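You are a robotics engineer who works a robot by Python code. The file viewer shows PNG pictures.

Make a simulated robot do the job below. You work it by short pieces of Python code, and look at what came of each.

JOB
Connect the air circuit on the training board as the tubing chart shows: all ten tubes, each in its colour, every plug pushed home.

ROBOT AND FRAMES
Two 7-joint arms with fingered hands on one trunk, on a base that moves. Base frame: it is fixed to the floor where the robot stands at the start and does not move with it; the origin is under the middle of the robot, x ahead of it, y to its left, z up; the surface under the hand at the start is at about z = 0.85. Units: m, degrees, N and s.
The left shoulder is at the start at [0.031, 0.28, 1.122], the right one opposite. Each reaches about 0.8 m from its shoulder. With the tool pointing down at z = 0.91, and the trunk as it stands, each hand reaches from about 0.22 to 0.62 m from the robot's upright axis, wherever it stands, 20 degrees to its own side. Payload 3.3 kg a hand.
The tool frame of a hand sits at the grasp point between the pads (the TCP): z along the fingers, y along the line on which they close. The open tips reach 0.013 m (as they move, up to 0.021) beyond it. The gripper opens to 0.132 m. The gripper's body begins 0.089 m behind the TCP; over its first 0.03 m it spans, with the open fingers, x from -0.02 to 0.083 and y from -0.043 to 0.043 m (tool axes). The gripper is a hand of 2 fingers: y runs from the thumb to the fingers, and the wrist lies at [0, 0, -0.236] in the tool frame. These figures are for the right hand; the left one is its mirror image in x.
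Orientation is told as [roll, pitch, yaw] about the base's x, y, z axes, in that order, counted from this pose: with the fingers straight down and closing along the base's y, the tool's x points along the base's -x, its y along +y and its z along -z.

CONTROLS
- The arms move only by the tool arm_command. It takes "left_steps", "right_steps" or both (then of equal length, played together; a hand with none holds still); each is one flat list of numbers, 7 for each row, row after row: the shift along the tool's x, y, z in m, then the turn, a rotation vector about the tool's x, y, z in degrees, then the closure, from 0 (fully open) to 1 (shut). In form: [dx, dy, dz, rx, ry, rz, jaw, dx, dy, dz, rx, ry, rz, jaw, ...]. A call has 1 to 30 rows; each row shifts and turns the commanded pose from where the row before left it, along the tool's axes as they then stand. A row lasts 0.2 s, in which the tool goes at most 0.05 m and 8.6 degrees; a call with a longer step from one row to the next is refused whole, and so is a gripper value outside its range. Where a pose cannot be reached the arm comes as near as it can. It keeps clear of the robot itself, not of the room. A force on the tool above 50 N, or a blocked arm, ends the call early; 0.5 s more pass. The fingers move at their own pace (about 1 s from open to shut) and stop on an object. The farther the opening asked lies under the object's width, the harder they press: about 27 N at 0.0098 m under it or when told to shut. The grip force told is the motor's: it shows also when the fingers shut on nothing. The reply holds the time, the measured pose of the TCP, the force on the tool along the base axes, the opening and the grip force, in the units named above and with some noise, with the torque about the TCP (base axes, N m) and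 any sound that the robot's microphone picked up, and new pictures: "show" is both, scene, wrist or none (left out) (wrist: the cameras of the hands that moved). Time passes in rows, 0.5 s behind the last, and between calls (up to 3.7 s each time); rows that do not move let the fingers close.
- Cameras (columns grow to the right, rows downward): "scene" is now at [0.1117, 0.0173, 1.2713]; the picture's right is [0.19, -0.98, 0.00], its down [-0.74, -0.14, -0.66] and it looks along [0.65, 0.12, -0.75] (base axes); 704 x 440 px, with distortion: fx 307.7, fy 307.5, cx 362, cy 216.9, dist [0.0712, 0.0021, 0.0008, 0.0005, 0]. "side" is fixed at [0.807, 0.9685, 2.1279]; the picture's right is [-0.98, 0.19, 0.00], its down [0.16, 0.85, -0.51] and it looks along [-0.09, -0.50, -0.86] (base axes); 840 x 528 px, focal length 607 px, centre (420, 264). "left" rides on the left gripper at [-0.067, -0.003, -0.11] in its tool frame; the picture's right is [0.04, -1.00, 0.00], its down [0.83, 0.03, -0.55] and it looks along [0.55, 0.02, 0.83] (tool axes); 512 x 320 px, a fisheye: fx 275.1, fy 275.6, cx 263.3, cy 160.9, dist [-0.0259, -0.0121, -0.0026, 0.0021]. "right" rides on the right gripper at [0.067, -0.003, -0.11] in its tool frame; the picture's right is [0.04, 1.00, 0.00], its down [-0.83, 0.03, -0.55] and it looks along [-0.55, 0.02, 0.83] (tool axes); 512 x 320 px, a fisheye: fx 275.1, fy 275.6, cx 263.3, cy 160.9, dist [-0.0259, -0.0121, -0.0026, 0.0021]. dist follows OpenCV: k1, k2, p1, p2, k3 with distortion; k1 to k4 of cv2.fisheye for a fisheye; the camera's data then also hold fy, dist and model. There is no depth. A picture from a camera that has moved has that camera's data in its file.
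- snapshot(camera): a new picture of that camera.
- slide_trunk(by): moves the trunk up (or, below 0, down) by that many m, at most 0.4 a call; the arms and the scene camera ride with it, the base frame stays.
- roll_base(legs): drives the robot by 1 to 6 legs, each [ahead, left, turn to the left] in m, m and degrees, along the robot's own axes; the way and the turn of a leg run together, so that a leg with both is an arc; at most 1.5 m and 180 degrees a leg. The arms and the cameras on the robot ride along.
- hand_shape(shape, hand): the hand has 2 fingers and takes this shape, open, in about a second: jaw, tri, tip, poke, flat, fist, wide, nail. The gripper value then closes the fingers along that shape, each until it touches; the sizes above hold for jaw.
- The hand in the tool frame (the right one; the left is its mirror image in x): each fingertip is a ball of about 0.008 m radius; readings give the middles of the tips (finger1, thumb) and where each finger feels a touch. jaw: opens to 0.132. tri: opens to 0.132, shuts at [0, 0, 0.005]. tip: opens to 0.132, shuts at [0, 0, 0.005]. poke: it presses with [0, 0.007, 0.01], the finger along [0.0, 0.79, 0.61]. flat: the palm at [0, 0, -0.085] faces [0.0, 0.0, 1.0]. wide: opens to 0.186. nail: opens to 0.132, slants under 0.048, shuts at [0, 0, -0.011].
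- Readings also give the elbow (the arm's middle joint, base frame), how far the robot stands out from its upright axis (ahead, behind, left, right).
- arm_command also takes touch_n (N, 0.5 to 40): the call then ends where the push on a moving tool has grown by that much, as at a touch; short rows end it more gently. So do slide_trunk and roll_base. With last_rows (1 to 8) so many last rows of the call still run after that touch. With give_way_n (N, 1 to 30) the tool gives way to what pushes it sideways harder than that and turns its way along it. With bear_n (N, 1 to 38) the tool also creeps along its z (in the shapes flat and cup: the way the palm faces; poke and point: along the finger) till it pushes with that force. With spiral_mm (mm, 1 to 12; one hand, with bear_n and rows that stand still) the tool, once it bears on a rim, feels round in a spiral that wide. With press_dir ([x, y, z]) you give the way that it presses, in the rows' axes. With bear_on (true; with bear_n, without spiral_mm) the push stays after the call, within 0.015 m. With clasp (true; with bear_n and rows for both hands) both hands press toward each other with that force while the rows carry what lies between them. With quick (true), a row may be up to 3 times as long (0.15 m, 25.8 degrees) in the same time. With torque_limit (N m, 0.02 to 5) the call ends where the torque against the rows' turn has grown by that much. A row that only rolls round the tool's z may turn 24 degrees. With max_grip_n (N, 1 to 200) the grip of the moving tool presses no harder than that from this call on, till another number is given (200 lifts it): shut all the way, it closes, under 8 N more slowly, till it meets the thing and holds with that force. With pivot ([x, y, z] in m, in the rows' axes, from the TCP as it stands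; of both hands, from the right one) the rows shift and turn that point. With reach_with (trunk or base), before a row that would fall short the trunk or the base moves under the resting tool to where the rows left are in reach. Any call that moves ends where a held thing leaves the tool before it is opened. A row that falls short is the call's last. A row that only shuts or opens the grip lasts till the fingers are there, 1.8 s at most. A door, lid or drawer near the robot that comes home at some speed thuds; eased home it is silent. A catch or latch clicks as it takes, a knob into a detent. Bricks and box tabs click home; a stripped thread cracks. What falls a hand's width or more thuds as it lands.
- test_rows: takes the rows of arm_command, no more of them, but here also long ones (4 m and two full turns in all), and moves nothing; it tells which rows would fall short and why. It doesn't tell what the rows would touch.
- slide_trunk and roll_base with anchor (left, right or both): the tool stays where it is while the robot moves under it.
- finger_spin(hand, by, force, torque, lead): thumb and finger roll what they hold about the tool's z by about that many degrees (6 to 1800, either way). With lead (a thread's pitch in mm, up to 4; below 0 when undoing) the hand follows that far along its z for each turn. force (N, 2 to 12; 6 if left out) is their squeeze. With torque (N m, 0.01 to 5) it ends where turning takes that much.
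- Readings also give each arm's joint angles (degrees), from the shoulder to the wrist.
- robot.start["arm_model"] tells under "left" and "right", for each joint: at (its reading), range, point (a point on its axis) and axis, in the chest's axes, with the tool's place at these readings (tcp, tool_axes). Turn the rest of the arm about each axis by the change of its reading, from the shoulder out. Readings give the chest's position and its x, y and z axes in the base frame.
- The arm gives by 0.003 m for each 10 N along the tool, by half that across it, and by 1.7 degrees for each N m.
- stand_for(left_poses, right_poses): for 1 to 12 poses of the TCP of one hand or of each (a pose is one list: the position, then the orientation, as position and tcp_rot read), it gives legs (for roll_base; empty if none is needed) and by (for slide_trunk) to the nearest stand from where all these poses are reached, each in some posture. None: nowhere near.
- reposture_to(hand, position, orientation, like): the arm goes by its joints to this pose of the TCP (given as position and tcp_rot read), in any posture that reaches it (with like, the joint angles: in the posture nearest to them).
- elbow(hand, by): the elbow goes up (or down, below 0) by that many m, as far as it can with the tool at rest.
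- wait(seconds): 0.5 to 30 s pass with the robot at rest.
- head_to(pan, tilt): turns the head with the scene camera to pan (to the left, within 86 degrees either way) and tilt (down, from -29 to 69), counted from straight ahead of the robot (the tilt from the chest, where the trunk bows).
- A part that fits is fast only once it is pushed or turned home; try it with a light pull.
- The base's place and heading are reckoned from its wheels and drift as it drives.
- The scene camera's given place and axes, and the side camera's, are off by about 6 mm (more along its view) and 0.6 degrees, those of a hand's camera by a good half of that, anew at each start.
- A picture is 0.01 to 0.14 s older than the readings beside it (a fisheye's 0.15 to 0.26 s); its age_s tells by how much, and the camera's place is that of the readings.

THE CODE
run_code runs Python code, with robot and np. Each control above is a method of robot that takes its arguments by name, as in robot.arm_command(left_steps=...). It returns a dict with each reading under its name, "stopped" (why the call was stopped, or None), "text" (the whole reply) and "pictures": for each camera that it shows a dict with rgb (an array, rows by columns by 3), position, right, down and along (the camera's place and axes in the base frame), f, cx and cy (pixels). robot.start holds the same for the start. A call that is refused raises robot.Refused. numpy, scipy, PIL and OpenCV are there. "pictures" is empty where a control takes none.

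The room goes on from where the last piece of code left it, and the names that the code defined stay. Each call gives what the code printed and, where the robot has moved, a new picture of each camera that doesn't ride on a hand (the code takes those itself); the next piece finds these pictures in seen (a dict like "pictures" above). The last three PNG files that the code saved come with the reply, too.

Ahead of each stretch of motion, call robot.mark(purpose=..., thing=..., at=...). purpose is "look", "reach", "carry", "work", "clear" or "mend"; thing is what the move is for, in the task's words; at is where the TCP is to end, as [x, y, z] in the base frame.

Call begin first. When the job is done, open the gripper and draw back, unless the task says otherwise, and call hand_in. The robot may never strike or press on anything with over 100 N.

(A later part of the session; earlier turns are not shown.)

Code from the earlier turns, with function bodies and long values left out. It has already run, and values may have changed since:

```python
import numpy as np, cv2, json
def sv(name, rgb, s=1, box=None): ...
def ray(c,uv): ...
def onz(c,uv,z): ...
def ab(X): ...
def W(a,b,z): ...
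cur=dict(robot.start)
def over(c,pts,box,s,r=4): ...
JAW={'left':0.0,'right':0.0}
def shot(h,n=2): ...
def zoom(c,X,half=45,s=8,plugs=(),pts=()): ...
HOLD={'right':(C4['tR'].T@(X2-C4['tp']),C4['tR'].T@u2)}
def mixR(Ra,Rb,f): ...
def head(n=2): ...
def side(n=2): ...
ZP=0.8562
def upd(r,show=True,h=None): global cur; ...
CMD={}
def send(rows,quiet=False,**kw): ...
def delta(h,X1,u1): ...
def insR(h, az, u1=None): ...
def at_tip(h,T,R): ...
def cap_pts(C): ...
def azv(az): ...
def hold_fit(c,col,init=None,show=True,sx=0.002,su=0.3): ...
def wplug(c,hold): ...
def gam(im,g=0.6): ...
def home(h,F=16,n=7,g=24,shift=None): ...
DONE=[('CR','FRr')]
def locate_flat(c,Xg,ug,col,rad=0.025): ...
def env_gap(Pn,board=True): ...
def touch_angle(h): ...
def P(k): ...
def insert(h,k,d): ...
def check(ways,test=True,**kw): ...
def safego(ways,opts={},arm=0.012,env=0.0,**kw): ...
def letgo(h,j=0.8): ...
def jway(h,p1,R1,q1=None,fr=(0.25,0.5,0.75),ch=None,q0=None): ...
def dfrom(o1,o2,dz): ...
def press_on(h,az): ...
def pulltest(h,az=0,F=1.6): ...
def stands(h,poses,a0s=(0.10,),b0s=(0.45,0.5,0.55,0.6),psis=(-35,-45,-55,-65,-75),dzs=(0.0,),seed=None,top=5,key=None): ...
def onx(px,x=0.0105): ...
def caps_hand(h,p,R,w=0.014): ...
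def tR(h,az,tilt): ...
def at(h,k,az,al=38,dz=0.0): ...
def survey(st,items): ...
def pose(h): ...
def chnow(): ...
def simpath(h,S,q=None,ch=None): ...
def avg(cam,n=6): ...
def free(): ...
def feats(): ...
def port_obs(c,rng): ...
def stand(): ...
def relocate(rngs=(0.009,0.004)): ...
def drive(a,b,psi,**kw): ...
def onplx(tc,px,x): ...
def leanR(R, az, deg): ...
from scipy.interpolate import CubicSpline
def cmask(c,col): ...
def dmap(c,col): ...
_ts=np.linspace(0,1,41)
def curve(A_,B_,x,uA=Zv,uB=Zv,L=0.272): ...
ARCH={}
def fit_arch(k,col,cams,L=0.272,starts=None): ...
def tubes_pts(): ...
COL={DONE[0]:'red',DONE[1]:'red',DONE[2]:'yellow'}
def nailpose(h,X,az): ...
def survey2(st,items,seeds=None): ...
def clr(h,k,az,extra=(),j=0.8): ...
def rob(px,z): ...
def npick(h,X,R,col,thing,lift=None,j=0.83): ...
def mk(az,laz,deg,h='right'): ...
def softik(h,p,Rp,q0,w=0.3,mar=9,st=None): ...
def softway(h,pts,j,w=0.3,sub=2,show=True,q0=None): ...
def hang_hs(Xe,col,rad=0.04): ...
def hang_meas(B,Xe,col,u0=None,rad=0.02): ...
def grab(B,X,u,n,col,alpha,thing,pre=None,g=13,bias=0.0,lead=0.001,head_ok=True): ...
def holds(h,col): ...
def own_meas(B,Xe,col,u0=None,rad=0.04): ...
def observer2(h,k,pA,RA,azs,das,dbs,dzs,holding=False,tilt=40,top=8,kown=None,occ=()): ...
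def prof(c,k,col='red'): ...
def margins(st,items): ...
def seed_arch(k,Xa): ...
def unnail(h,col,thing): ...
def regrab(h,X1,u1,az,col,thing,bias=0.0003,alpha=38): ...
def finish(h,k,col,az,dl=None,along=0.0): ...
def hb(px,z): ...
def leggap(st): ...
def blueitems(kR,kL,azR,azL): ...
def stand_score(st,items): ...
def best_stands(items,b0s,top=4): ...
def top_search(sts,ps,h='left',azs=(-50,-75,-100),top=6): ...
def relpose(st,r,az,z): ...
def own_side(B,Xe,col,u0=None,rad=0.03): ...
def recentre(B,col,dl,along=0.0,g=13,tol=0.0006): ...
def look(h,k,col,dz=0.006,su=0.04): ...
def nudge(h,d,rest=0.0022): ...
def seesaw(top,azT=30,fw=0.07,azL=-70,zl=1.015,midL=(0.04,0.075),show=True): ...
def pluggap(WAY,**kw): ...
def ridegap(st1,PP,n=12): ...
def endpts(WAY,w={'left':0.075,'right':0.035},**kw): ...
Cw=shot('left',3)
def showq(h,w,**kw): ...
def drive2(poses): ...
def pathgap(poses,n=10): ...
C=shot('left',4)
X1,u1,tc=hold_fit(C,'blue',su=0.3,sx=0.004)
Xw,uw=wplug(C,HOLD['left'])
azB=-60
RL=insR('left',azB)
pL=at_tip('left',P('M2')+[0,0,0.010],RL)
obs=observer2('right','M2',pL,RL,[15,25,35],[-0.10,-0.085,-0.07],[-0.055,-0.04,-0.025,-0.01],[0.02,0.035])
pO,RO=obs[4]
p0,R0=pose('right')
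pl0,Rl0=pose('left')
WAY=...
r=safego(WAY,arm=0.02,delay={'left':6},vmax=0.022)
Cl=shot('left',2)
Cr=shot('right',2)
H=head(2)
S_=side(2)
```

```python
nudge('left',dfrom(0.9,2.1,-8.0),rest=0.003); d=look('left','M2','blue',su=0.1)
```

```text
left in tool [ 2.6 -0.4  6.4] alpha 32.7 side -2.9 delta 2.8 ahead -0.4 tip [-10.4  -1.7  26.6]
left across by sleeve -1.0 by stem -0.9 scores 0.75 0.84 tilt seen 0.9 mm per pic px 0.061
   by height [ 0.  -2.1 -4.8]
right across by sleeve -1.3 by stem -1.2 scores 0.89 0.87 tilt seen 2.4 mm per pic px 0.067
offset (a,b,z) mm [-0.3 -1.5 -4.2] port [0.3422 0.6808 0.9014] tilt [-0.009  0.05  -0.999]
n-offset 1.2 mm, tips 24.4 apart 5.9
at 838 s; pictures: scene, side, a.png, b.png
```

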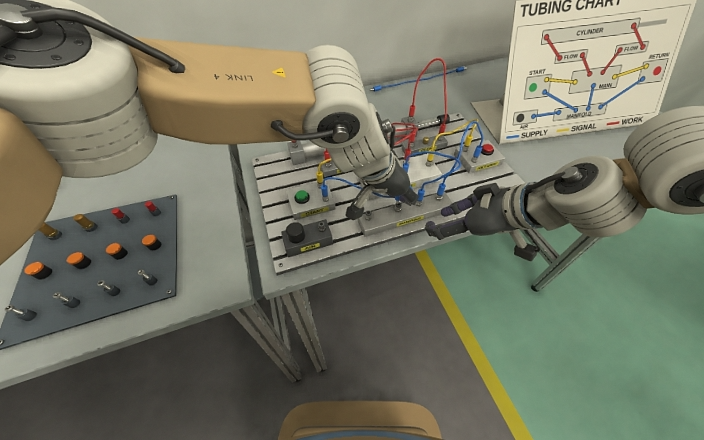

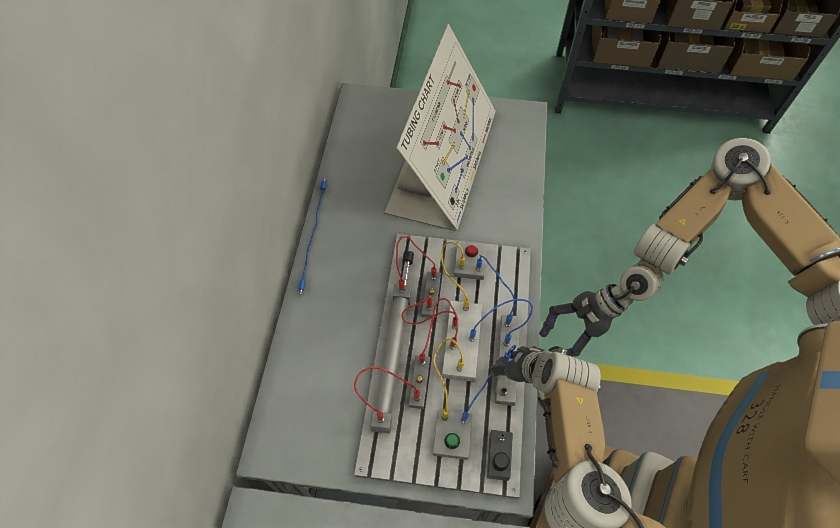

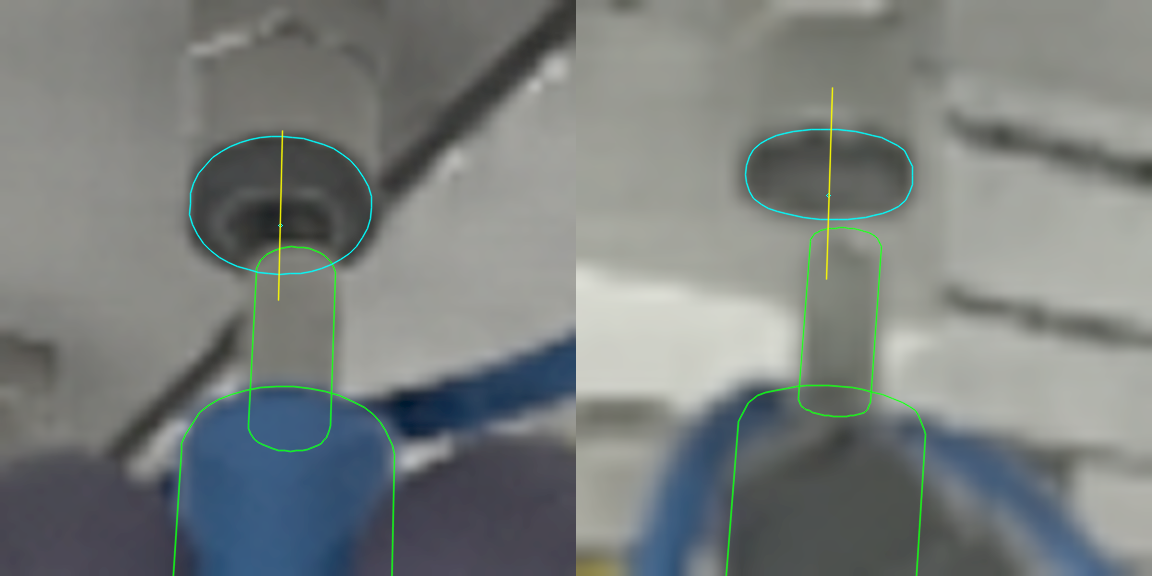

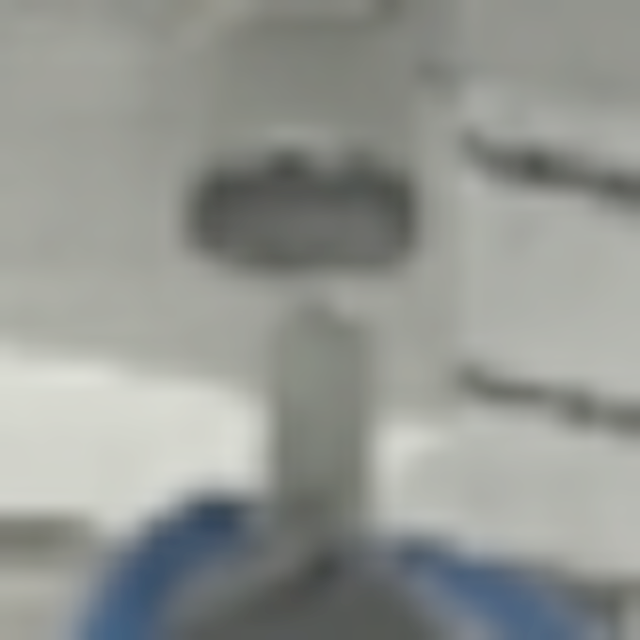

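```python
d=dfrom(-0.7,-0.85,-4.3)
robot.mark(purpose='work',thing='third blue tube into manifold port 2',at=list(pose('left')[0]+d+[0,0,-0.013]))
dep=insert('left','M2',d)
im,C=holds('left','blue'); print(delta('left',*HOLD['left']))
sv('a.png',np.hstack([im,gam(zoom(shot('right',4),P('M2')+[0,0,0.008],24,10),0.55)]))
```

```text
t 840.6 stopped: stopped in row 10 (left hand): the force on the tool changed by as much as was asked; the commanded pose now lies on the row's line, as far along as the tool got []
  left ab [0.3432 0.698  0.9224] F [-0.5, 0.2, -0.9] w 0.0103 12.6 tips [[0.5, 12.4, 4.8], [-0.6, -12.0, 3.6]] touch [[0.0012, 0.0059, 0.0048], [0.0013, -0.0059, 0.0041]] q [95.0, -9.0, -109.0, 67.0, -50.0, -8.0, 42.0]
depth 6.7
left in tool [ 3.2 -0.7  6.2] alpha 32.0 side 0.2 delta 3.3 ahead -0.8 tip [-9.6 -0.6 26.7]
n-offset 1.2 mm, tips 24.4 apart 12.6
(np.float64(3.9), np.float64(0.0))
at 841 s; pictures: scene, side, a.png
```

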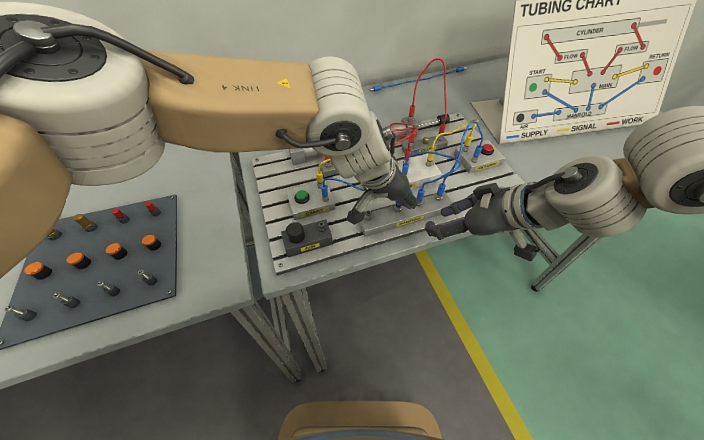

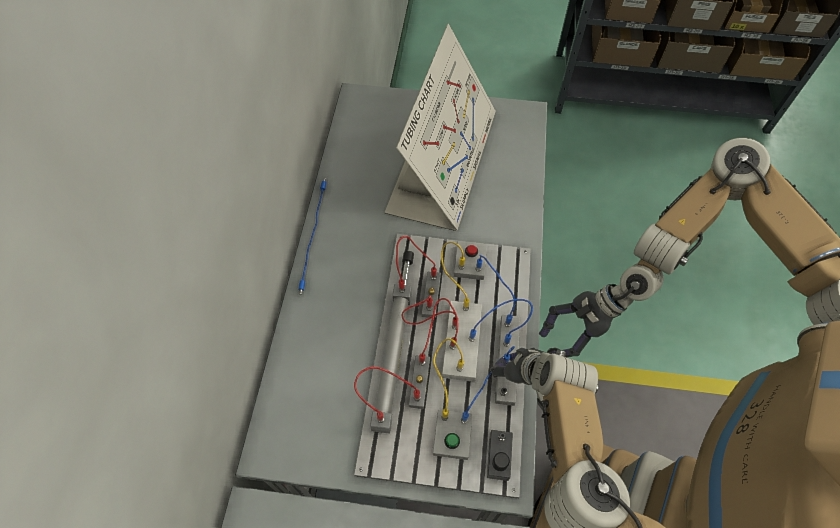

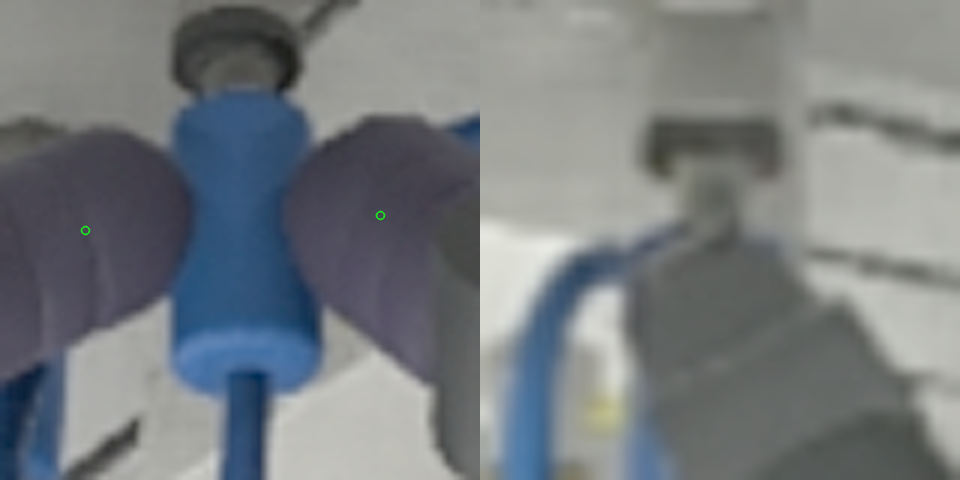

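```python
robot.mark(purpose='mend',thing='centre the pinch at manifold port 2',at=list(pose('left')[0]))
im=gam(recentre('left','blue',0.0019,g=20)); print(delta('left',*HOLD['left']))
sv('a.png',np.hstack([im,gam(zoom(shot('right',4),P('M2')+[0,0,0.02],60,4),0.6)]))
```

```text
moved 2.8 of 1.9
t 844.6 stopped: None []
  left ab [0.345  0.6966 0.924 ] F [-1.8, 0.2, 0.2] w 0.0091 15.5 tips [[0.4, 12.3, 4.8], [0.2, -11.3, 3.6]] touch [[0.0009, 0.0069, 0.0048], [0.0014, -0.007, 0.0049]] q [95.0, -9.0, -109.0, 67.0, -50.0, -8.0, 41.0]
   meas-cmd left [0.3 0.5 0.8] [-0.22  0.11 -0.02]
moved 2.1
left in tool [ 1.7 -0.4  6.6] alpha 31.9 side 0.9 delta 2.2 ahead 0.3 tip [-11.1   0.   27.1]
n-offset 1.1 mm, tips 23.6 apart 15.5
(np.float64(2.4), np.float64(-1.3))
at 845 s; pictures: scene, side, a.png
```

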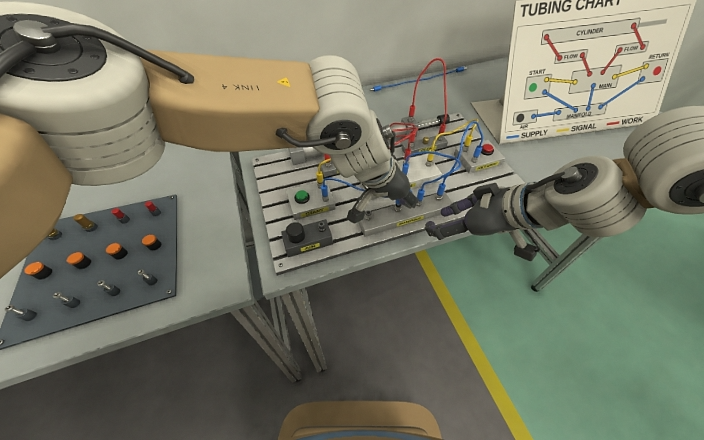

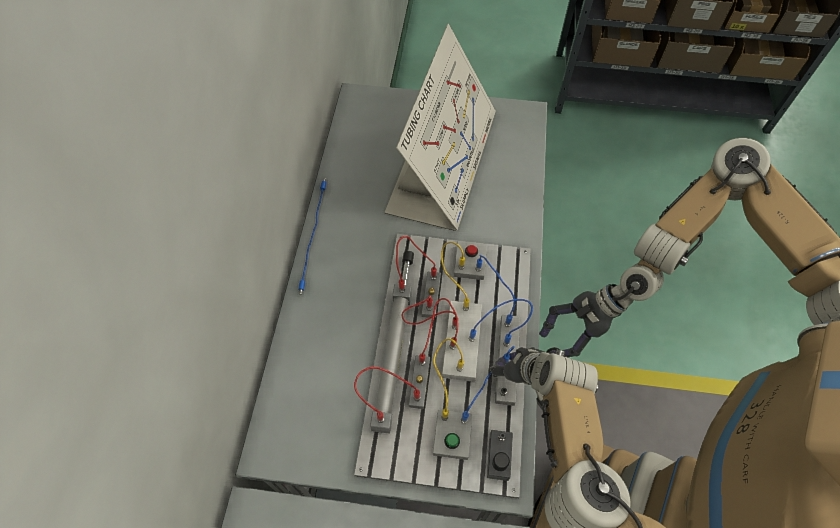

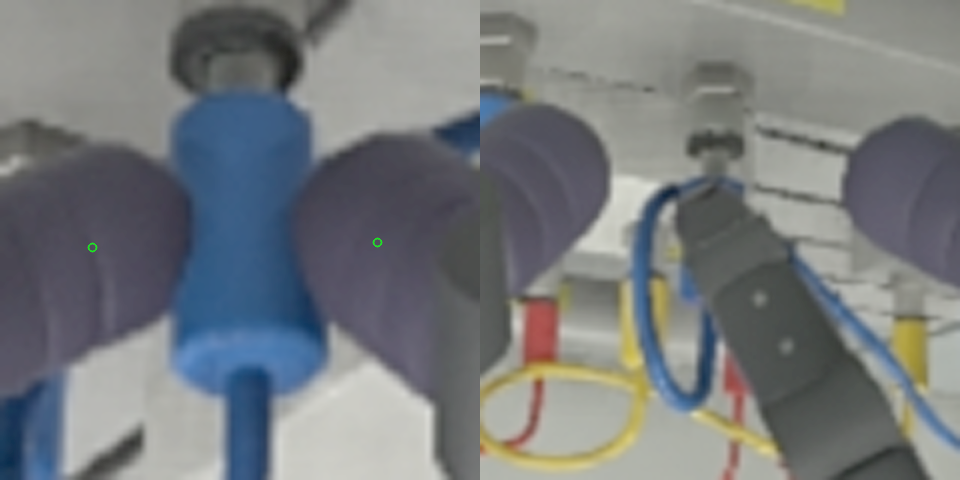

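```python
robot.mark(purpose='work',thing='press the blue plug home at manifold port 2',at=list(pose('left')[0]+[0,0,-0.009]))
ok=home('left',18,8,26,-0.0004*azv(azB))
if not ok: ok=press_on('left',azB)
print('snap',ok,touch_angle('left'),cur['left_finger_force'])
if ok: ok=pulltest('left',azB)
c=shot('left',6); prof(c,'M2','blue'); sv('a.png',gam(zoom(c,P('M2')+[0,0,0.002],24,12),0.55))
```

```text
t 846.4 stopped: None ['heard: snap']
  left ab [0.3457 0.6965 0.9156] F [-1.8, 0.7, 16.7] w 0.0108 25.9 tips [[0.0, 12.1, 4.1], [-0.4, -10.2, 3.9]] touch [[0.0009, 0.0069, 0.0051], [0.0007, -0.0054, 0.0043]] q [93.0, -9.0, -109.0, 66.0, -48.0, -8.0, 40.0]
sank 8.4
snap True n-offset 1.2 mm, tips 22.3 apart 25.9
pull from -0.2 end [-0.8, -0.1, -0.3] stopped stopped in row 10  rose 2.0
HOLDS
left M2 band mm 2.7 el -35 dist 0.144
at 850 s; pictures: scene, side, a.png
```

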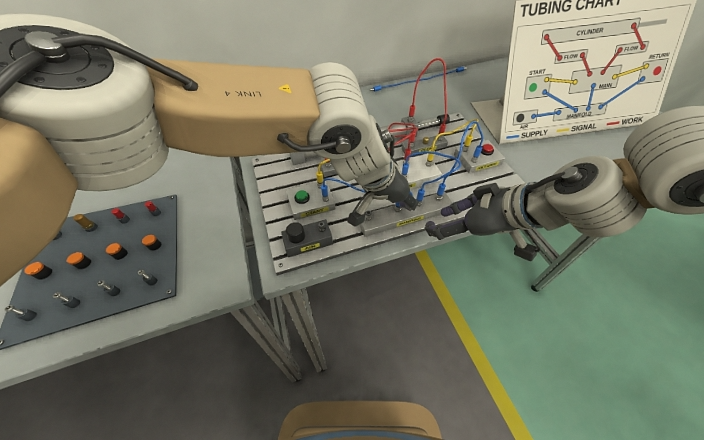

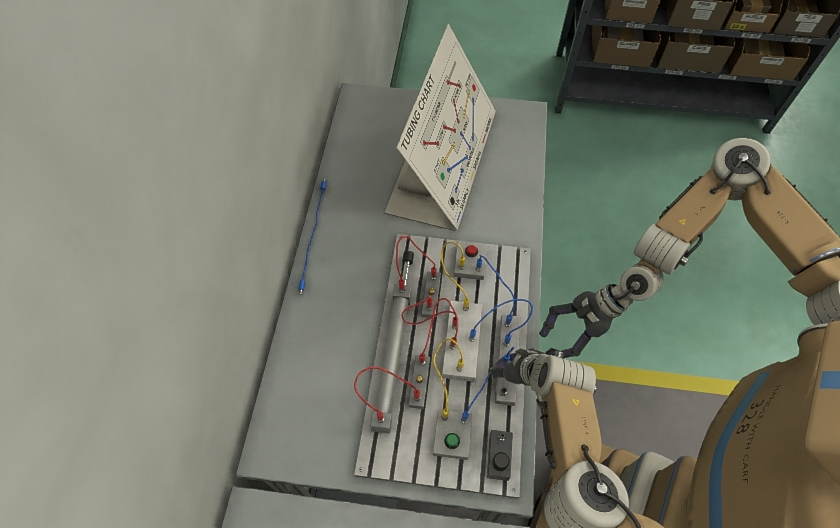

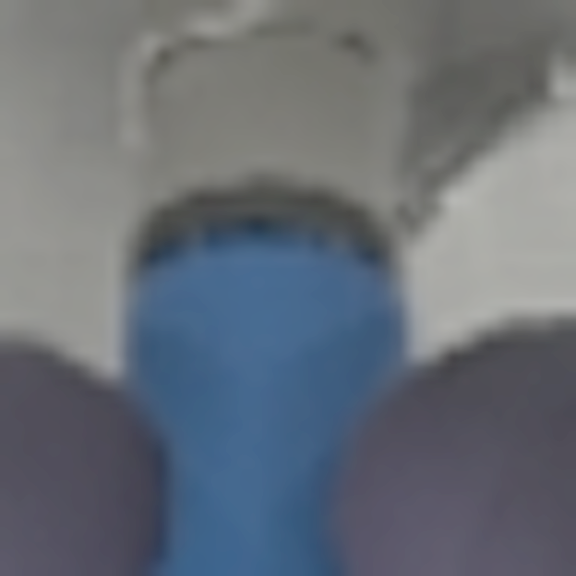

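```python
sn=home('left',10,4,26)
robot.mark(purpose='clear',thing='third blue tube, manifold end',at=list(pose('left')[0]))
p,R=pose('left'); send({'left':np.array([list(R.T@np.array([0,0,0.0017]))+[0,0,0,1.0]]*2+[[0,0,0,0,0,0,0.82]]*2)})
c=shot('left',6); prof(c,'M2','blue'); sv('a.png',np.hstack([gam(zoom(c,P('M2')+[0,0,0.002],24,12),0.55),gam(zoom(c,P('M2')+[0,0,0.02],96,3),0.6),gam(zoom(shot('right',3),P('M2')+[0,0,0.02],72,4),0.6)]))
```

```text
t 850.8 stopped: None []
  left ab [0.3455 0.6971 0.9174] F [-1.3, 2.0, 10.3] w 0.0097 25.7 tips [[0.2, 11.8, 3.8], [-0.4, -10.2, 3.9]] touch [[0.001, 0.0071, 0.0048], [0.0008, -0.0046, 0.0048]] q [93.0, -9.0, -109.0, 66.0, -49.0, -8.0, 40.0]
sank 2.5
t 852.4 stopped: None []
  left ab [0.346  0.6967 0.9129] F [1.1, -0.1, 0.1] w 0.0246 0.1 tips [[0.3, 19.4, 4.9], [-0.1, -20.3, 4.2]] touch None q [93.0, -9.0, -109.0, 66.0, -49.0, -8.0, 41.0]
   meas-cmd left [-0.7 -1.  -4. ] [ 0.25 -0.   -0.04]
left M2 band mm 2.8 el -34 dist 0.142
at 852 s; pictures: scene, side, a.png
```

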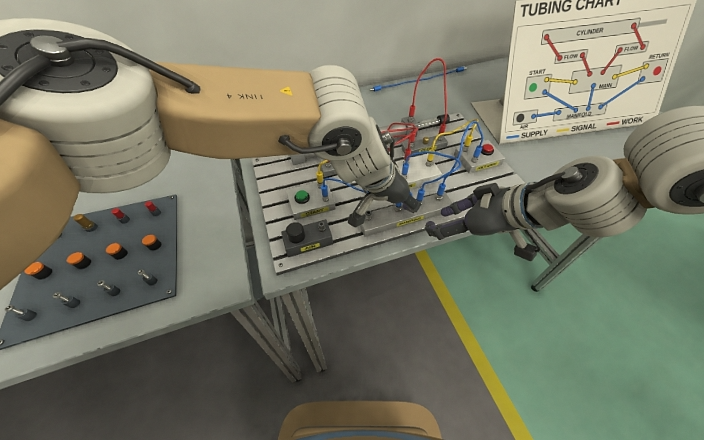

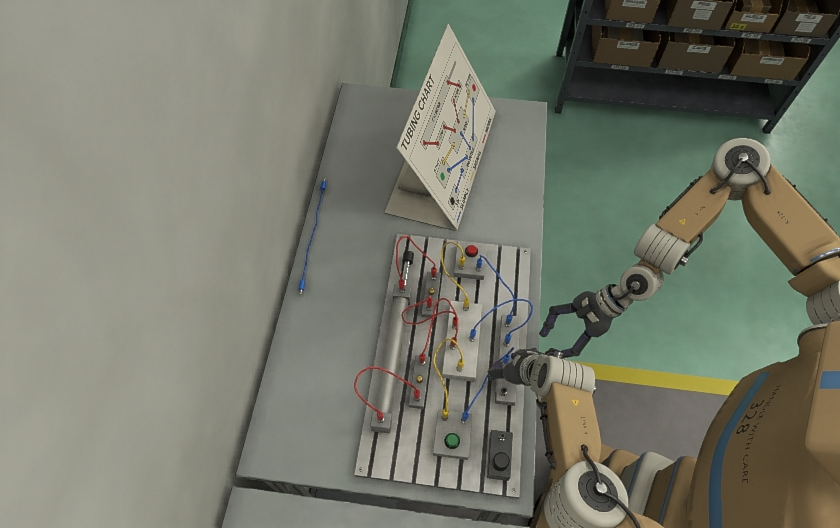

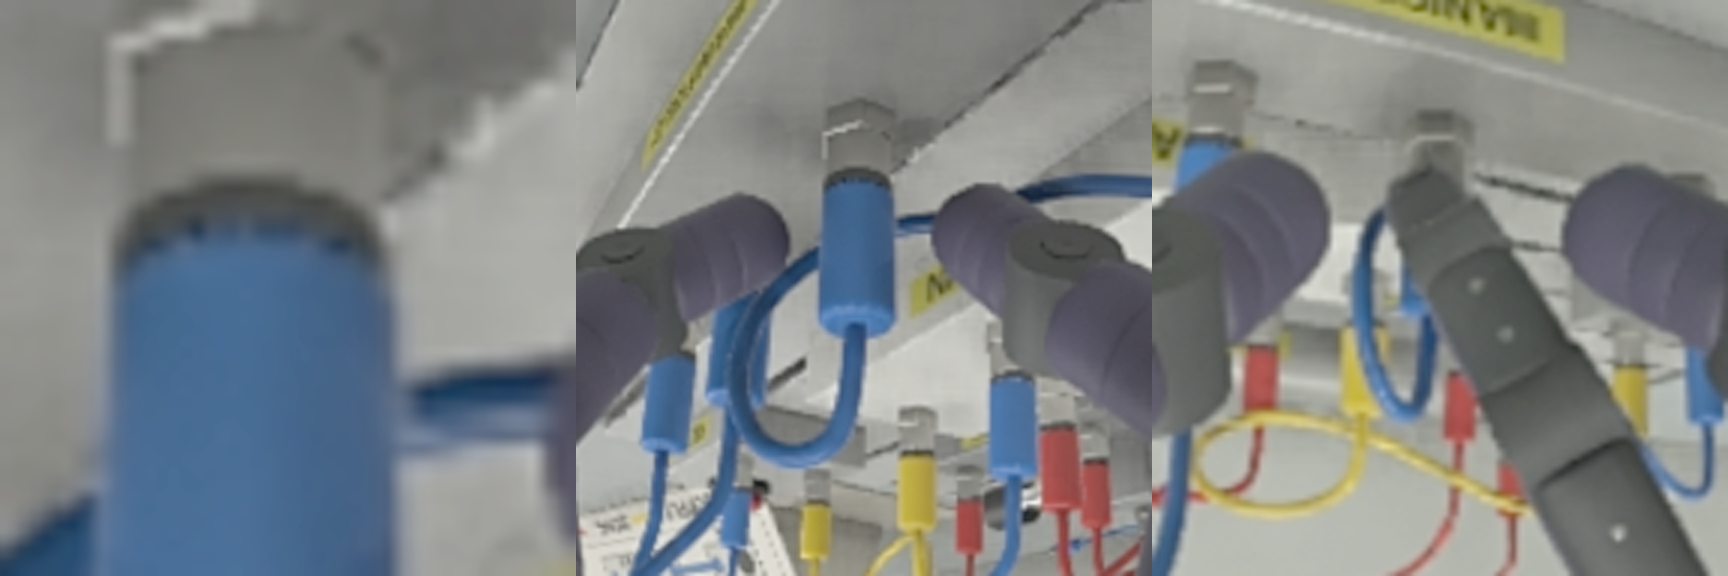

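```python
k=('Sn','M2'); DONE.append(k); COL[k]='blue'
# finger extents from the saved hand picture
for nm,uv in (('far knuckle outer',(439,190)),('near knuckle outer',(88,203)),('far prox low',(418,300)),('far mid joint',(373,148))):
    d_=ray(Cw,np.array(uv,float))[0]; o=Cw['tR'].T@(Cw['position']-Cw['tp']); dt=Cw['tR'].T@d_
    print(nm,[((o+dt*(x-o[0])/dt[0])*1000).round(0).tolist() for x in(-0.010,0.0)])
print('edge',[ab(onz(Cw,np.array(uv,float),0.85)[0]).round(4).tolist() for uv in((414,10),(410,85),(400,160))])
Xr,ur=locate_flat(Cw,W(.84,.245,ZP),W(0,-1,0),'blue')
H=head(3); S_=side(3); sv('a.png',np.hstack([gam(over(H,[],(604,60,704,180),6),0.7),gam(over(S_,[],(350,0,450,120),6),0.7)]))
```

```text
far knuckle outer [[-10.0, -65.0, -52.0], [0.0, -75.0, -41.0]]
near knuckle outer [[-10.0, 61.0, -53.0], [0.0, 72.0, -43.0]]
far prox low [[-10.0, -40.0, -90.0], [0.0, -46.0, -86.0]]
far mid joint [[-10.0, -48.0, -23.0], [0.0, -55.0, -7.0]]
edge [[0.8673, 0.287, 0.85], [0.8673, 0.2366, 0.85], [0.869, 0.1775, 0.85]]
plug [0.8417 0.2384 0.8562] dir [ 0.031 -1.    -0.   ] r,L 0.0062 0.0242 n 96 rms px 0.28
at 852 s; pictures: a.png
```

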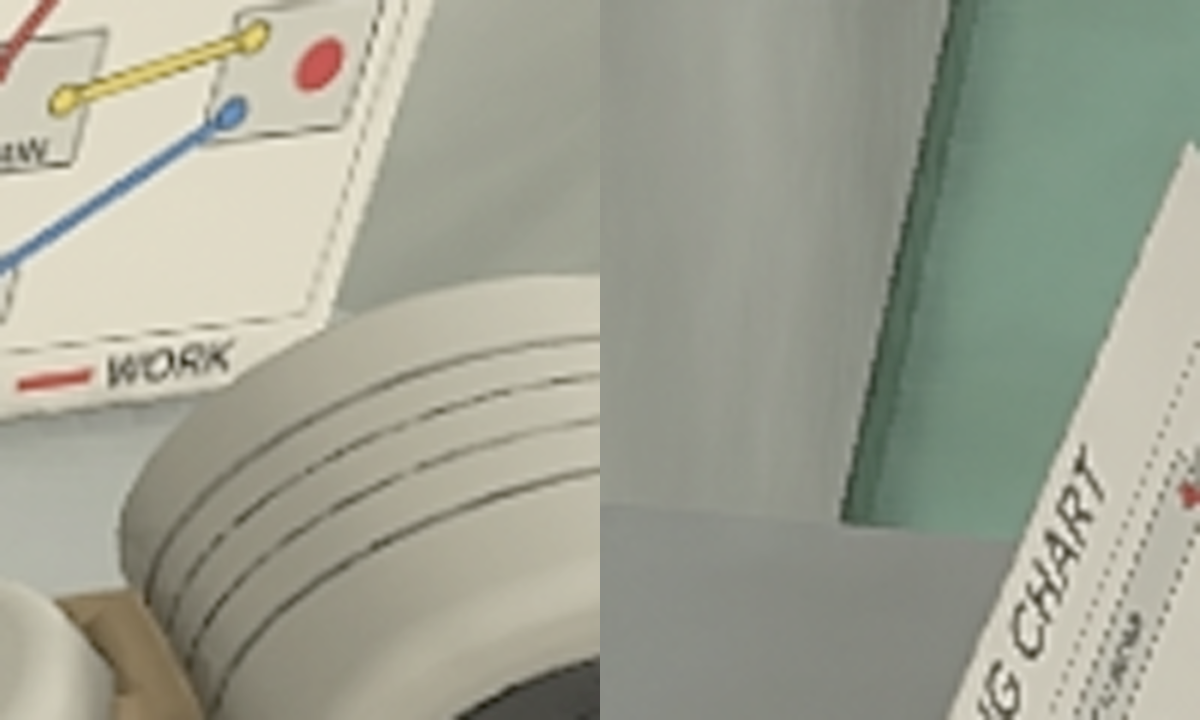

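```python
S_=side(6); im=S_['rgb'].astype(float); print('cam',ab(S_['position']))
for y in (8,30,55,78):
    x0=int(408-(y-2)*17.5/84); xs=np.arange(x0-5,x0+13); print(y,xs[0],im[y-1:y+2,xs].mean(0).round().astype(int)[:,1].tolist())
for uv,z in (((406.6,8),0.1),((392.2,78),0.1),((406.6,8),0.08),((411.5,8),0),((397.5,78),0)): print(uv,z,ab(onz(S_,np.array(uv,float),z)[0]).round(3))
```

```text
cam [0.4672 1.1737 2.1219]
8 401 [113, 112, 112, 111, 111, 89, 49, 72, 69, 75, 82, 97, 97, 100, 102, 106, 109, 112]
30 397 [106, 106, 111, 111, 108, 57, 70, 71, 76, 69, 88, 94, 94, 97, 100, 105, 109, 112]
55 391 [114, 113, 114, 112, 118, 83, 54, 67, 73, 71, 69, 91, 91, 91, 96, 99, 104, 109]
78 387 [112, 114, 114, 120, 88, 49, 69, 67, 70, 67, 84, 87, 90, 92, 96, 99, 102, 105]
(406.6, 8) 0.1 [ 0.883 -1.477  0.1  ]
(392.2, 78) 0.1 [ 0.877 -0.971  0.1  ]
(406.6, 8) 0.08 [ 0.887 -1.503  0.08 ]
(411.5, 8) 0 [ 0.877 -1.612  0.   ]
(397.5, 78) 0 [ 0.871 -1.081  0.   ]
at 852 s; pictures: none, as the robot has not moved
```

```python
Xs,us=locate_flat(S_,W(.827,.536,ZP),W(0,1,0),'blue')
for st in [(.10,.38,-55,.1),(.10,.40,-50,.1),(.10,.35,-50,.1),(.10,.38,-45,.1),(.10,.35,-57,.1)]:
    survey2(st,[('rake','left',(W(.772,.53,.864),tR('left',-90,0))),('pick','left',nailpose('left',W(.785,.533,0),-72))])
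```

```text
plug [0.8279 0.5358 0.8562] dir [-0.102  0.995 -0.   ] r,L 0.0062 0.0242 n 25 rms px 0.39
stand (0.1, 0.38, -55, 0.1)
   rake d 0.442 m 7 [86, 86, -96, 75, -77, 3, -45] arm {'chart': 0.21, 'tubes': 0.13} hand {'chart': 0.222, 'tubes': 0.12, 'wall': 0.054}
   pick d 0.46 m 10 [83, 83, -97, 69, -74, 5, -31] arm {'chart': 0.22, 'tubes': 0.14} hand {'chart': 0.233, 'tubes': 0.137, 'wall': 0.043}
stand (0.1, 0.4, -50, 0.1)
   rake d 0.455 m 8 [94, 73, -106, 70, -76, 5, -43] arm {'chart': 0.21, 'tubes': 0.13} hand {'chart': 0.222, 'tubes': 0.12, 'wall': 0.054}
   pick d 0.472 m 11 [89, 70, -105, 62, -73, 7, -29] arm {'chart': 0.22, 'tubes': 0.14} hand {'chart': 0.233, 'tubes': 0.137, 'wall': 0.043}
stand (0.1, 0.35, -50, 0.1)
   rake d 0.455 m 7 [91, 80, -102, 70, -77, 5, -50] arm {'chart': 0.21, 'tubes': 0.13} hand {'chart': 0.222, 'tubes': 0.12, 'wall': 0.054}
   pick d 0.472 m 10 [87, 76, -102, 62, -74, 7, -35] arm {'chart': 0.22, 'tubes': 0.13} hand {'chart': 0.233, 'tubes': 0.137, 'wall': 0.043}
stand (0.1, 0.38, -45, 0.1)
   rake d 0.469 m 9 [95, 65, -109, 63, -75, 8, -46] arm {'chart': 0.21, 'tubes': 0.13} hand {'chart': 0.222, 'tubes': 0.12, 'wall': 0.054}
   pick d 0.486 m 11 [90, 62, -108, 54, -73, 11, -32] arm {'chart': 0.22, 'tubes': 0.13} hand {'chart': 0.233, 'tubes': 0.137, 'wall': 0.043}
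stand (0.1, 0.35, -57, 0.1)
   rake d 0.441 m 10 [64, 94, -78, 77, -74, 5, -49] arm {'chart': 0.21, 'tubes': 0.13} hand {'chart': 0.222, 'tubes': 0.12, 'wall': 0.054}
   pick d 0.458 m 13 [67, 90, -84, 70, -71, 7, -34] arm {'chart': 0.22, 'tubes': 0.13} hand {'chart': 0.233, 'tubes': 0.137, 'wall': 0.043}
at 852 s; pictures: none, as the robot has not moved
```

```python
st=stand(); pl,Rl=pose('left'); pr,Rr=pose('right'); ST1=(.10,.40,-45)
def relof(p,st): v=ab(p)-np.array([st[0],st[1],0]); return round(np.hypot(v[0],v[1]),3),round(np.degrees(np.arctan2(v[1],v[0]))-st[2],1),round(v[2],3)
for q in ([140,62,-125,95,-76,25,-15],[135,66,-122,92,-75,20,-22],[138,60,-128,88,-75,24,-20]):
    (p,R),=jway('left',None,None,np.array(q,float),fr=(1.0,)); print(q,relof(p,st),ab(R[:,2]).round(2),ab(R[:,0]).round(2))
qr=np.array([138,60,-128,88,-75,24,-20.]); (pLr,RLr),=jway('left',None,None,qr,fr=(1.0,))
pRr=relpose(st,.39,-3,1.085); RRr=tR('right',st[2]+35,35)
wl=[(pl-Rl[:,2]*0.035+[0,0,0.005],Rl,0.82),(pl-Rl[:,2]*0.07+[0,0,0.04],Rl,0.8),((pl+pLr)/2+[0,0,.05],mixR(Rl,RLr,.5),0.8),(pLr,RLr,0.8)]
WAY={'left':wl,'right':[(pr+W(-0.015,0.005,0.05),mixR(Rr,RRr,.4),0.8),(W(.245,.71,1.055),RRr,0.75),(pRr,RRr,0.65)]}
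res=check(WAY,vmax=0.04); showq('left',wl,vmax=0.04); ridegap(ST1,endpts(WAY,vmax=0.04)); pathgap([(-.045,.68,-30),ST1])
```

```text
[140, 62, -125, 95, -76, 25, -15] (np.float64(0.595), np.float64(44.3), np.float64(1.099)) [ 0.19 -0.3  -0.93] [ 0.33 -0.88  0.35]
[135, 66, -122, 92, -75, 20, -22] (np.float64(0.625), np.float64(45.5), np.float64(1.079)) [ 0.24 -0.3  -0.92] [ 0.31 -0.88  0.37]
[138, 60, -128, 88, -75, 24, -20] (np.float64(0.627), np.float64(45.4), np.float64(1.088)) [ 0.21 -0.26 -0.94] [ 0.35 -0.88  0.32]
left q [ 131.   62. -117.   86.  -81.   20.  -22.] ikerr 0.0 {'chart': (0.377, 0), 'table': (0.061, 0), 'wall': (0.38, 17), 'parts': (0.014, 0), 'tubes': (0.004, 0)}
right q [123.  11. -99. 121. -64.  -8.  78.] ikerr 0.0 {'chart': (0.355, 0), 'table': (0.083, 0), 'wall': (0.608, 0), 'parts': (0.066, 0), 'tubes': (0.043, 2)}
arm-arm 0.027 at 0 of 18 end 0.35
   ['every row is in reach']
[[93, -8, -106, 68, -52, -10, 40], [99, -3, -98, 78, -61, -10, 45], [106, 6, -96, 88, -65, -5, 47], [109, 18, -98, 98, -65, -1, 43], [112, 31, -101, 103, -65, 3, 35], [116, 42, -104, 105, -67, 8, 24], [121, 51, -107, 103, -71, 13, 11], [126, 58, -111, 97, -76, 17, -4], [130, 61, -115, 88, -80, 20, -19], [131, 62, -117, 86, -81, 20, -22]]
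amax 0.100 {('left', 'chart'): 0.095, ('left', 'wall'): 0.06, ('left', 'tubes'): 0.05, ('right', 'chart'): 0.171, ('right', 'wall'): 0.505, ('right', 'tubes'): 0.071, 'leg': 0.032}
leg gap 0.067 amax 0.100
at 852 s; pictures: scene, side
```

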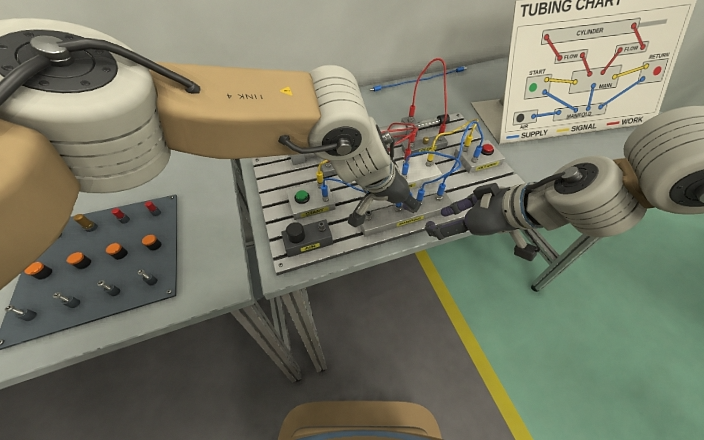

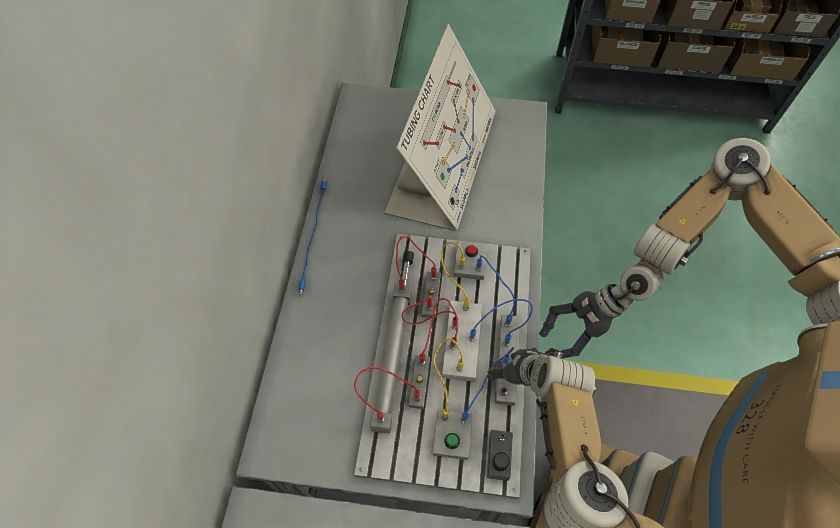

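```python
qr=np.array([145,58,-125,95,-76,29,-12.]); (pLr,RLr),=jway('left',None,None,qr,fr=(1.0,)); print(relof(pLr,st))
WAY['left']=[(pl-Rl[:,2]*0.035+[0,0,0.005],Rl,0.82),(pl-Rl[:,2]*0.07+[0,0,0.04],Rl,0.8),((pl+pLr)/2+[0,0,.05],mixR(Rl,RLr,.5),0.8),(pLr,RLr,0.8)]
ridegap(ST1,endpts(WAY,vmax=0.035))
robot.mark(purpose='clear',thing='third blue tube',at=list(pLr))
r=safego(WAY,vmax=0.035)
H=head(2); S_=side(2); sv('b.png',np.hstack([zoom(H,W(.38,.73,.93),60,6),zoom(S_,W(.38,.73,.93),60,6)]))
```

```text
(np.float64(0.583), np.float64(42.2), np.float64(1.142))
amax 0.100 {('left', 'chart'): 0.064, ('left', 'wall'): 0.105, ('left', 'tubes'): 0.081, ('right', 'chart'): 0.171, ('right', 'wall'): 0.505, ('right', 'tubes'): 0.071, 'leg': 0.032}
left q [ 139.   59. -115.   94.  -82.   26.  -14.] ikerr 0.0 {'chart': (0.376, 0), 'table': (0.059, 0), 'wall': (0.407, 18), 'parts': (0.012, 0), 'tubes': (0.003, 0)}
right q [124.  11. -99. 121. -63.  -8.  78.] ikerr 0.0 {'chart': (0.355, 0), 'table': (0.083, 0), 'wall': (0.608, 0), 'parts': (0.066, 0), 'tubes': (0.043, 2)}
arm-arm 0.026 at 0 of 19 end 0.345
   ['every row is in reach']
t 857.4 stopped: None []
  left ab [0.4285 1.1581 1.1432] F [0.8, 0.4, -0.8] w 0.0273 0.0 tips [[-0.3, 21.1, 4.8], [0.5, -20.7, 3.6]] touch None q [146.0, 58.0, -123.0, 95.0, -78.0, 30.0, -12.0]
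  right ab [0.2563 0.78   1.0843] F [0.3, 0.2, 0.8] w 0.0449 0.0 tips [[-0.1, 31.1, 6.2], [-0.4, -32.2, 5.7]] touch None q [127.0, 12.0, -101.0, 122.0, -60.0, -6.0, 79.0]
   meas-cmd left [-1.6  0.6 -2.1] [ 0.32 -0.01 -0.02]
   meas-cmd right [-2.3  0.6  1.3] [0.16 0.07 0.24]
  err left [-1.5  2.6  0.1] 0.08
  err right [ 0.   1.1 -2.1] 0.14
at 857 s; pictures: scene, side, b.png
```

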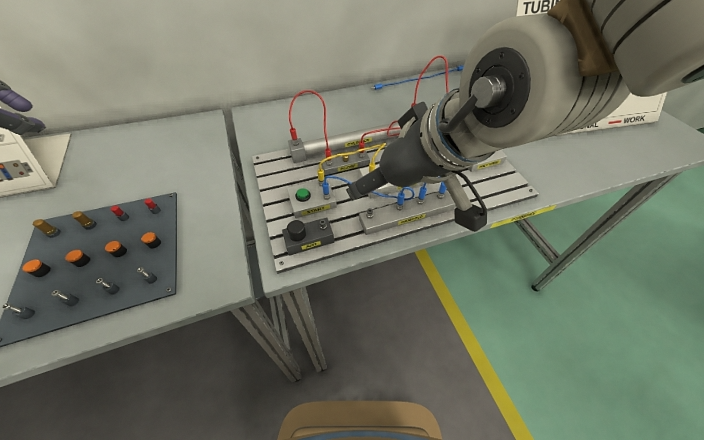

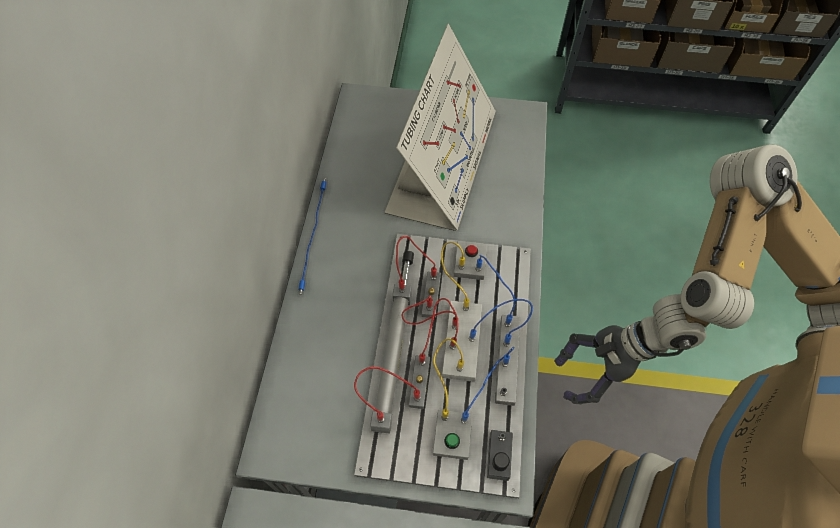

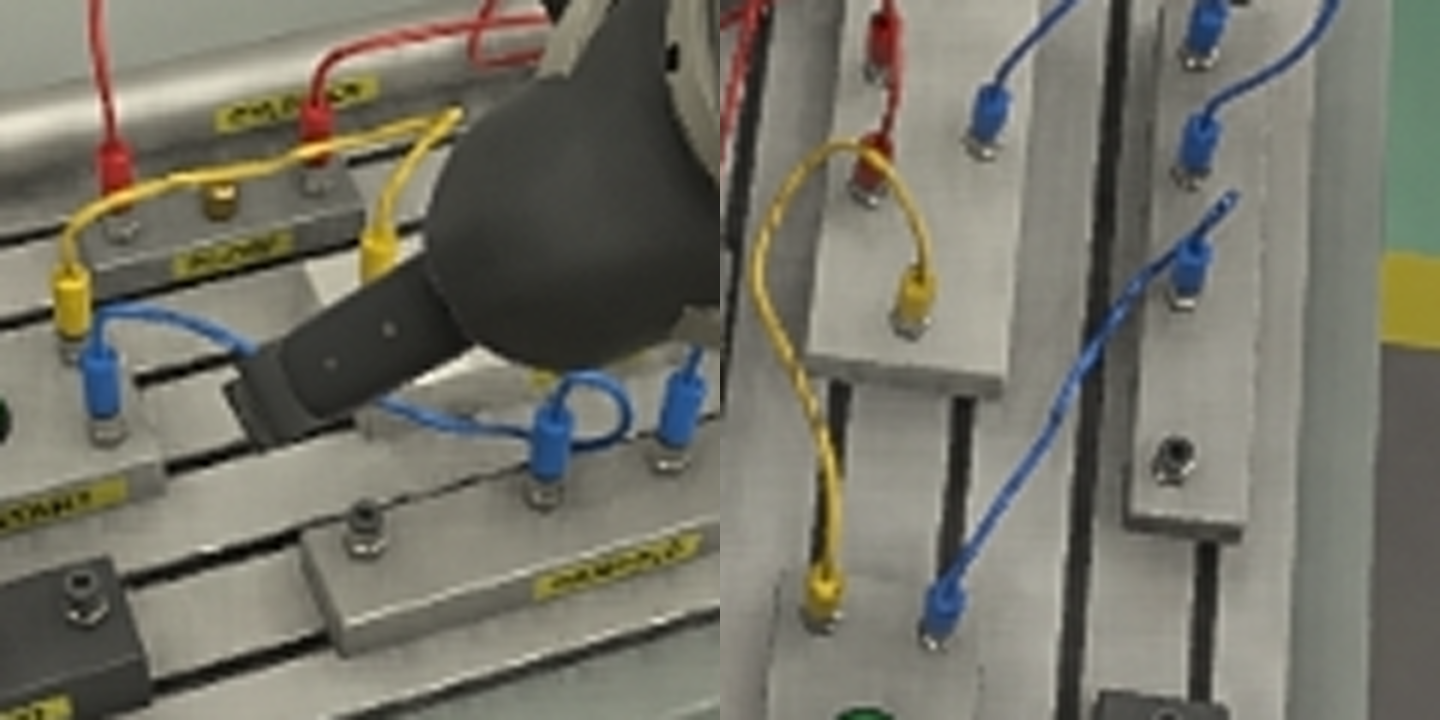

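```python
Q=np.array([W(*x) for x in[(.418,.814,.927),(.412,.806,.952),(.397,.778,.947),(.374,.733,.918),(.354,.69,.905),(.337,.657,.915),(.334,.654,.942),(.341,.672,.95),(.343,.68,.926)]]); s=np.r_[0,np.cumsum(np.linalg.norm(np.diff(Q,axis=0),axis=1))]
k=('Sn','M2'); ARCH[k]=CubicSpline(s/s[-1],Q)(_ts); sv('b.png',np.hstack([zoom(H,W(.38,.73,.93),60,5,[],list(ARCH[k])),zoom(S_,W(.38,.73,.93),60,5,[],list(ARCH[k]))]))
robot.mark(purpose='reach',thing='last blue tube',at=list(W(.772,.53,.9)))
upd(robot.hand_shape(shape='nail',hand='left'),False); JAW['left']=0.0; CMD.clear()
drive2([(-.045,.68,-30),ST1]); print(stand())
```

```text
legs [[0.157, -0.191, -10.164], [0.286, -0.134, -15.0]]
t 862.8 stopped: None []
  left ab [0.6824 0.3882 1.1436] F [-0.1, -1.0, 0.3] w 0.1313 0.1 tips [[0.4, 73.8, 5.4], [0.3, -73.2, 5.7]] touch None q [146.0, 58.0, -123.0, 95.0, -78.0, 30.0, -12.0]
  right ab [0.3627 0.1252 1.0833] F [0.0, 0.2, 0.2] w 0.0452 0.0 tips [[-0.1, 31.1, 6.2], [-0.4, -32.2, 5.7]] touch None q [127.0, 12.0, -101.0, 122.0, -60.0, -6.0, 79.0]
(np.float64(0.08890795869251442), np.float64(0.4023375012190993), np.float64(-45.83634322197251))
at 863 s; pictures: scene, side, b.png
```

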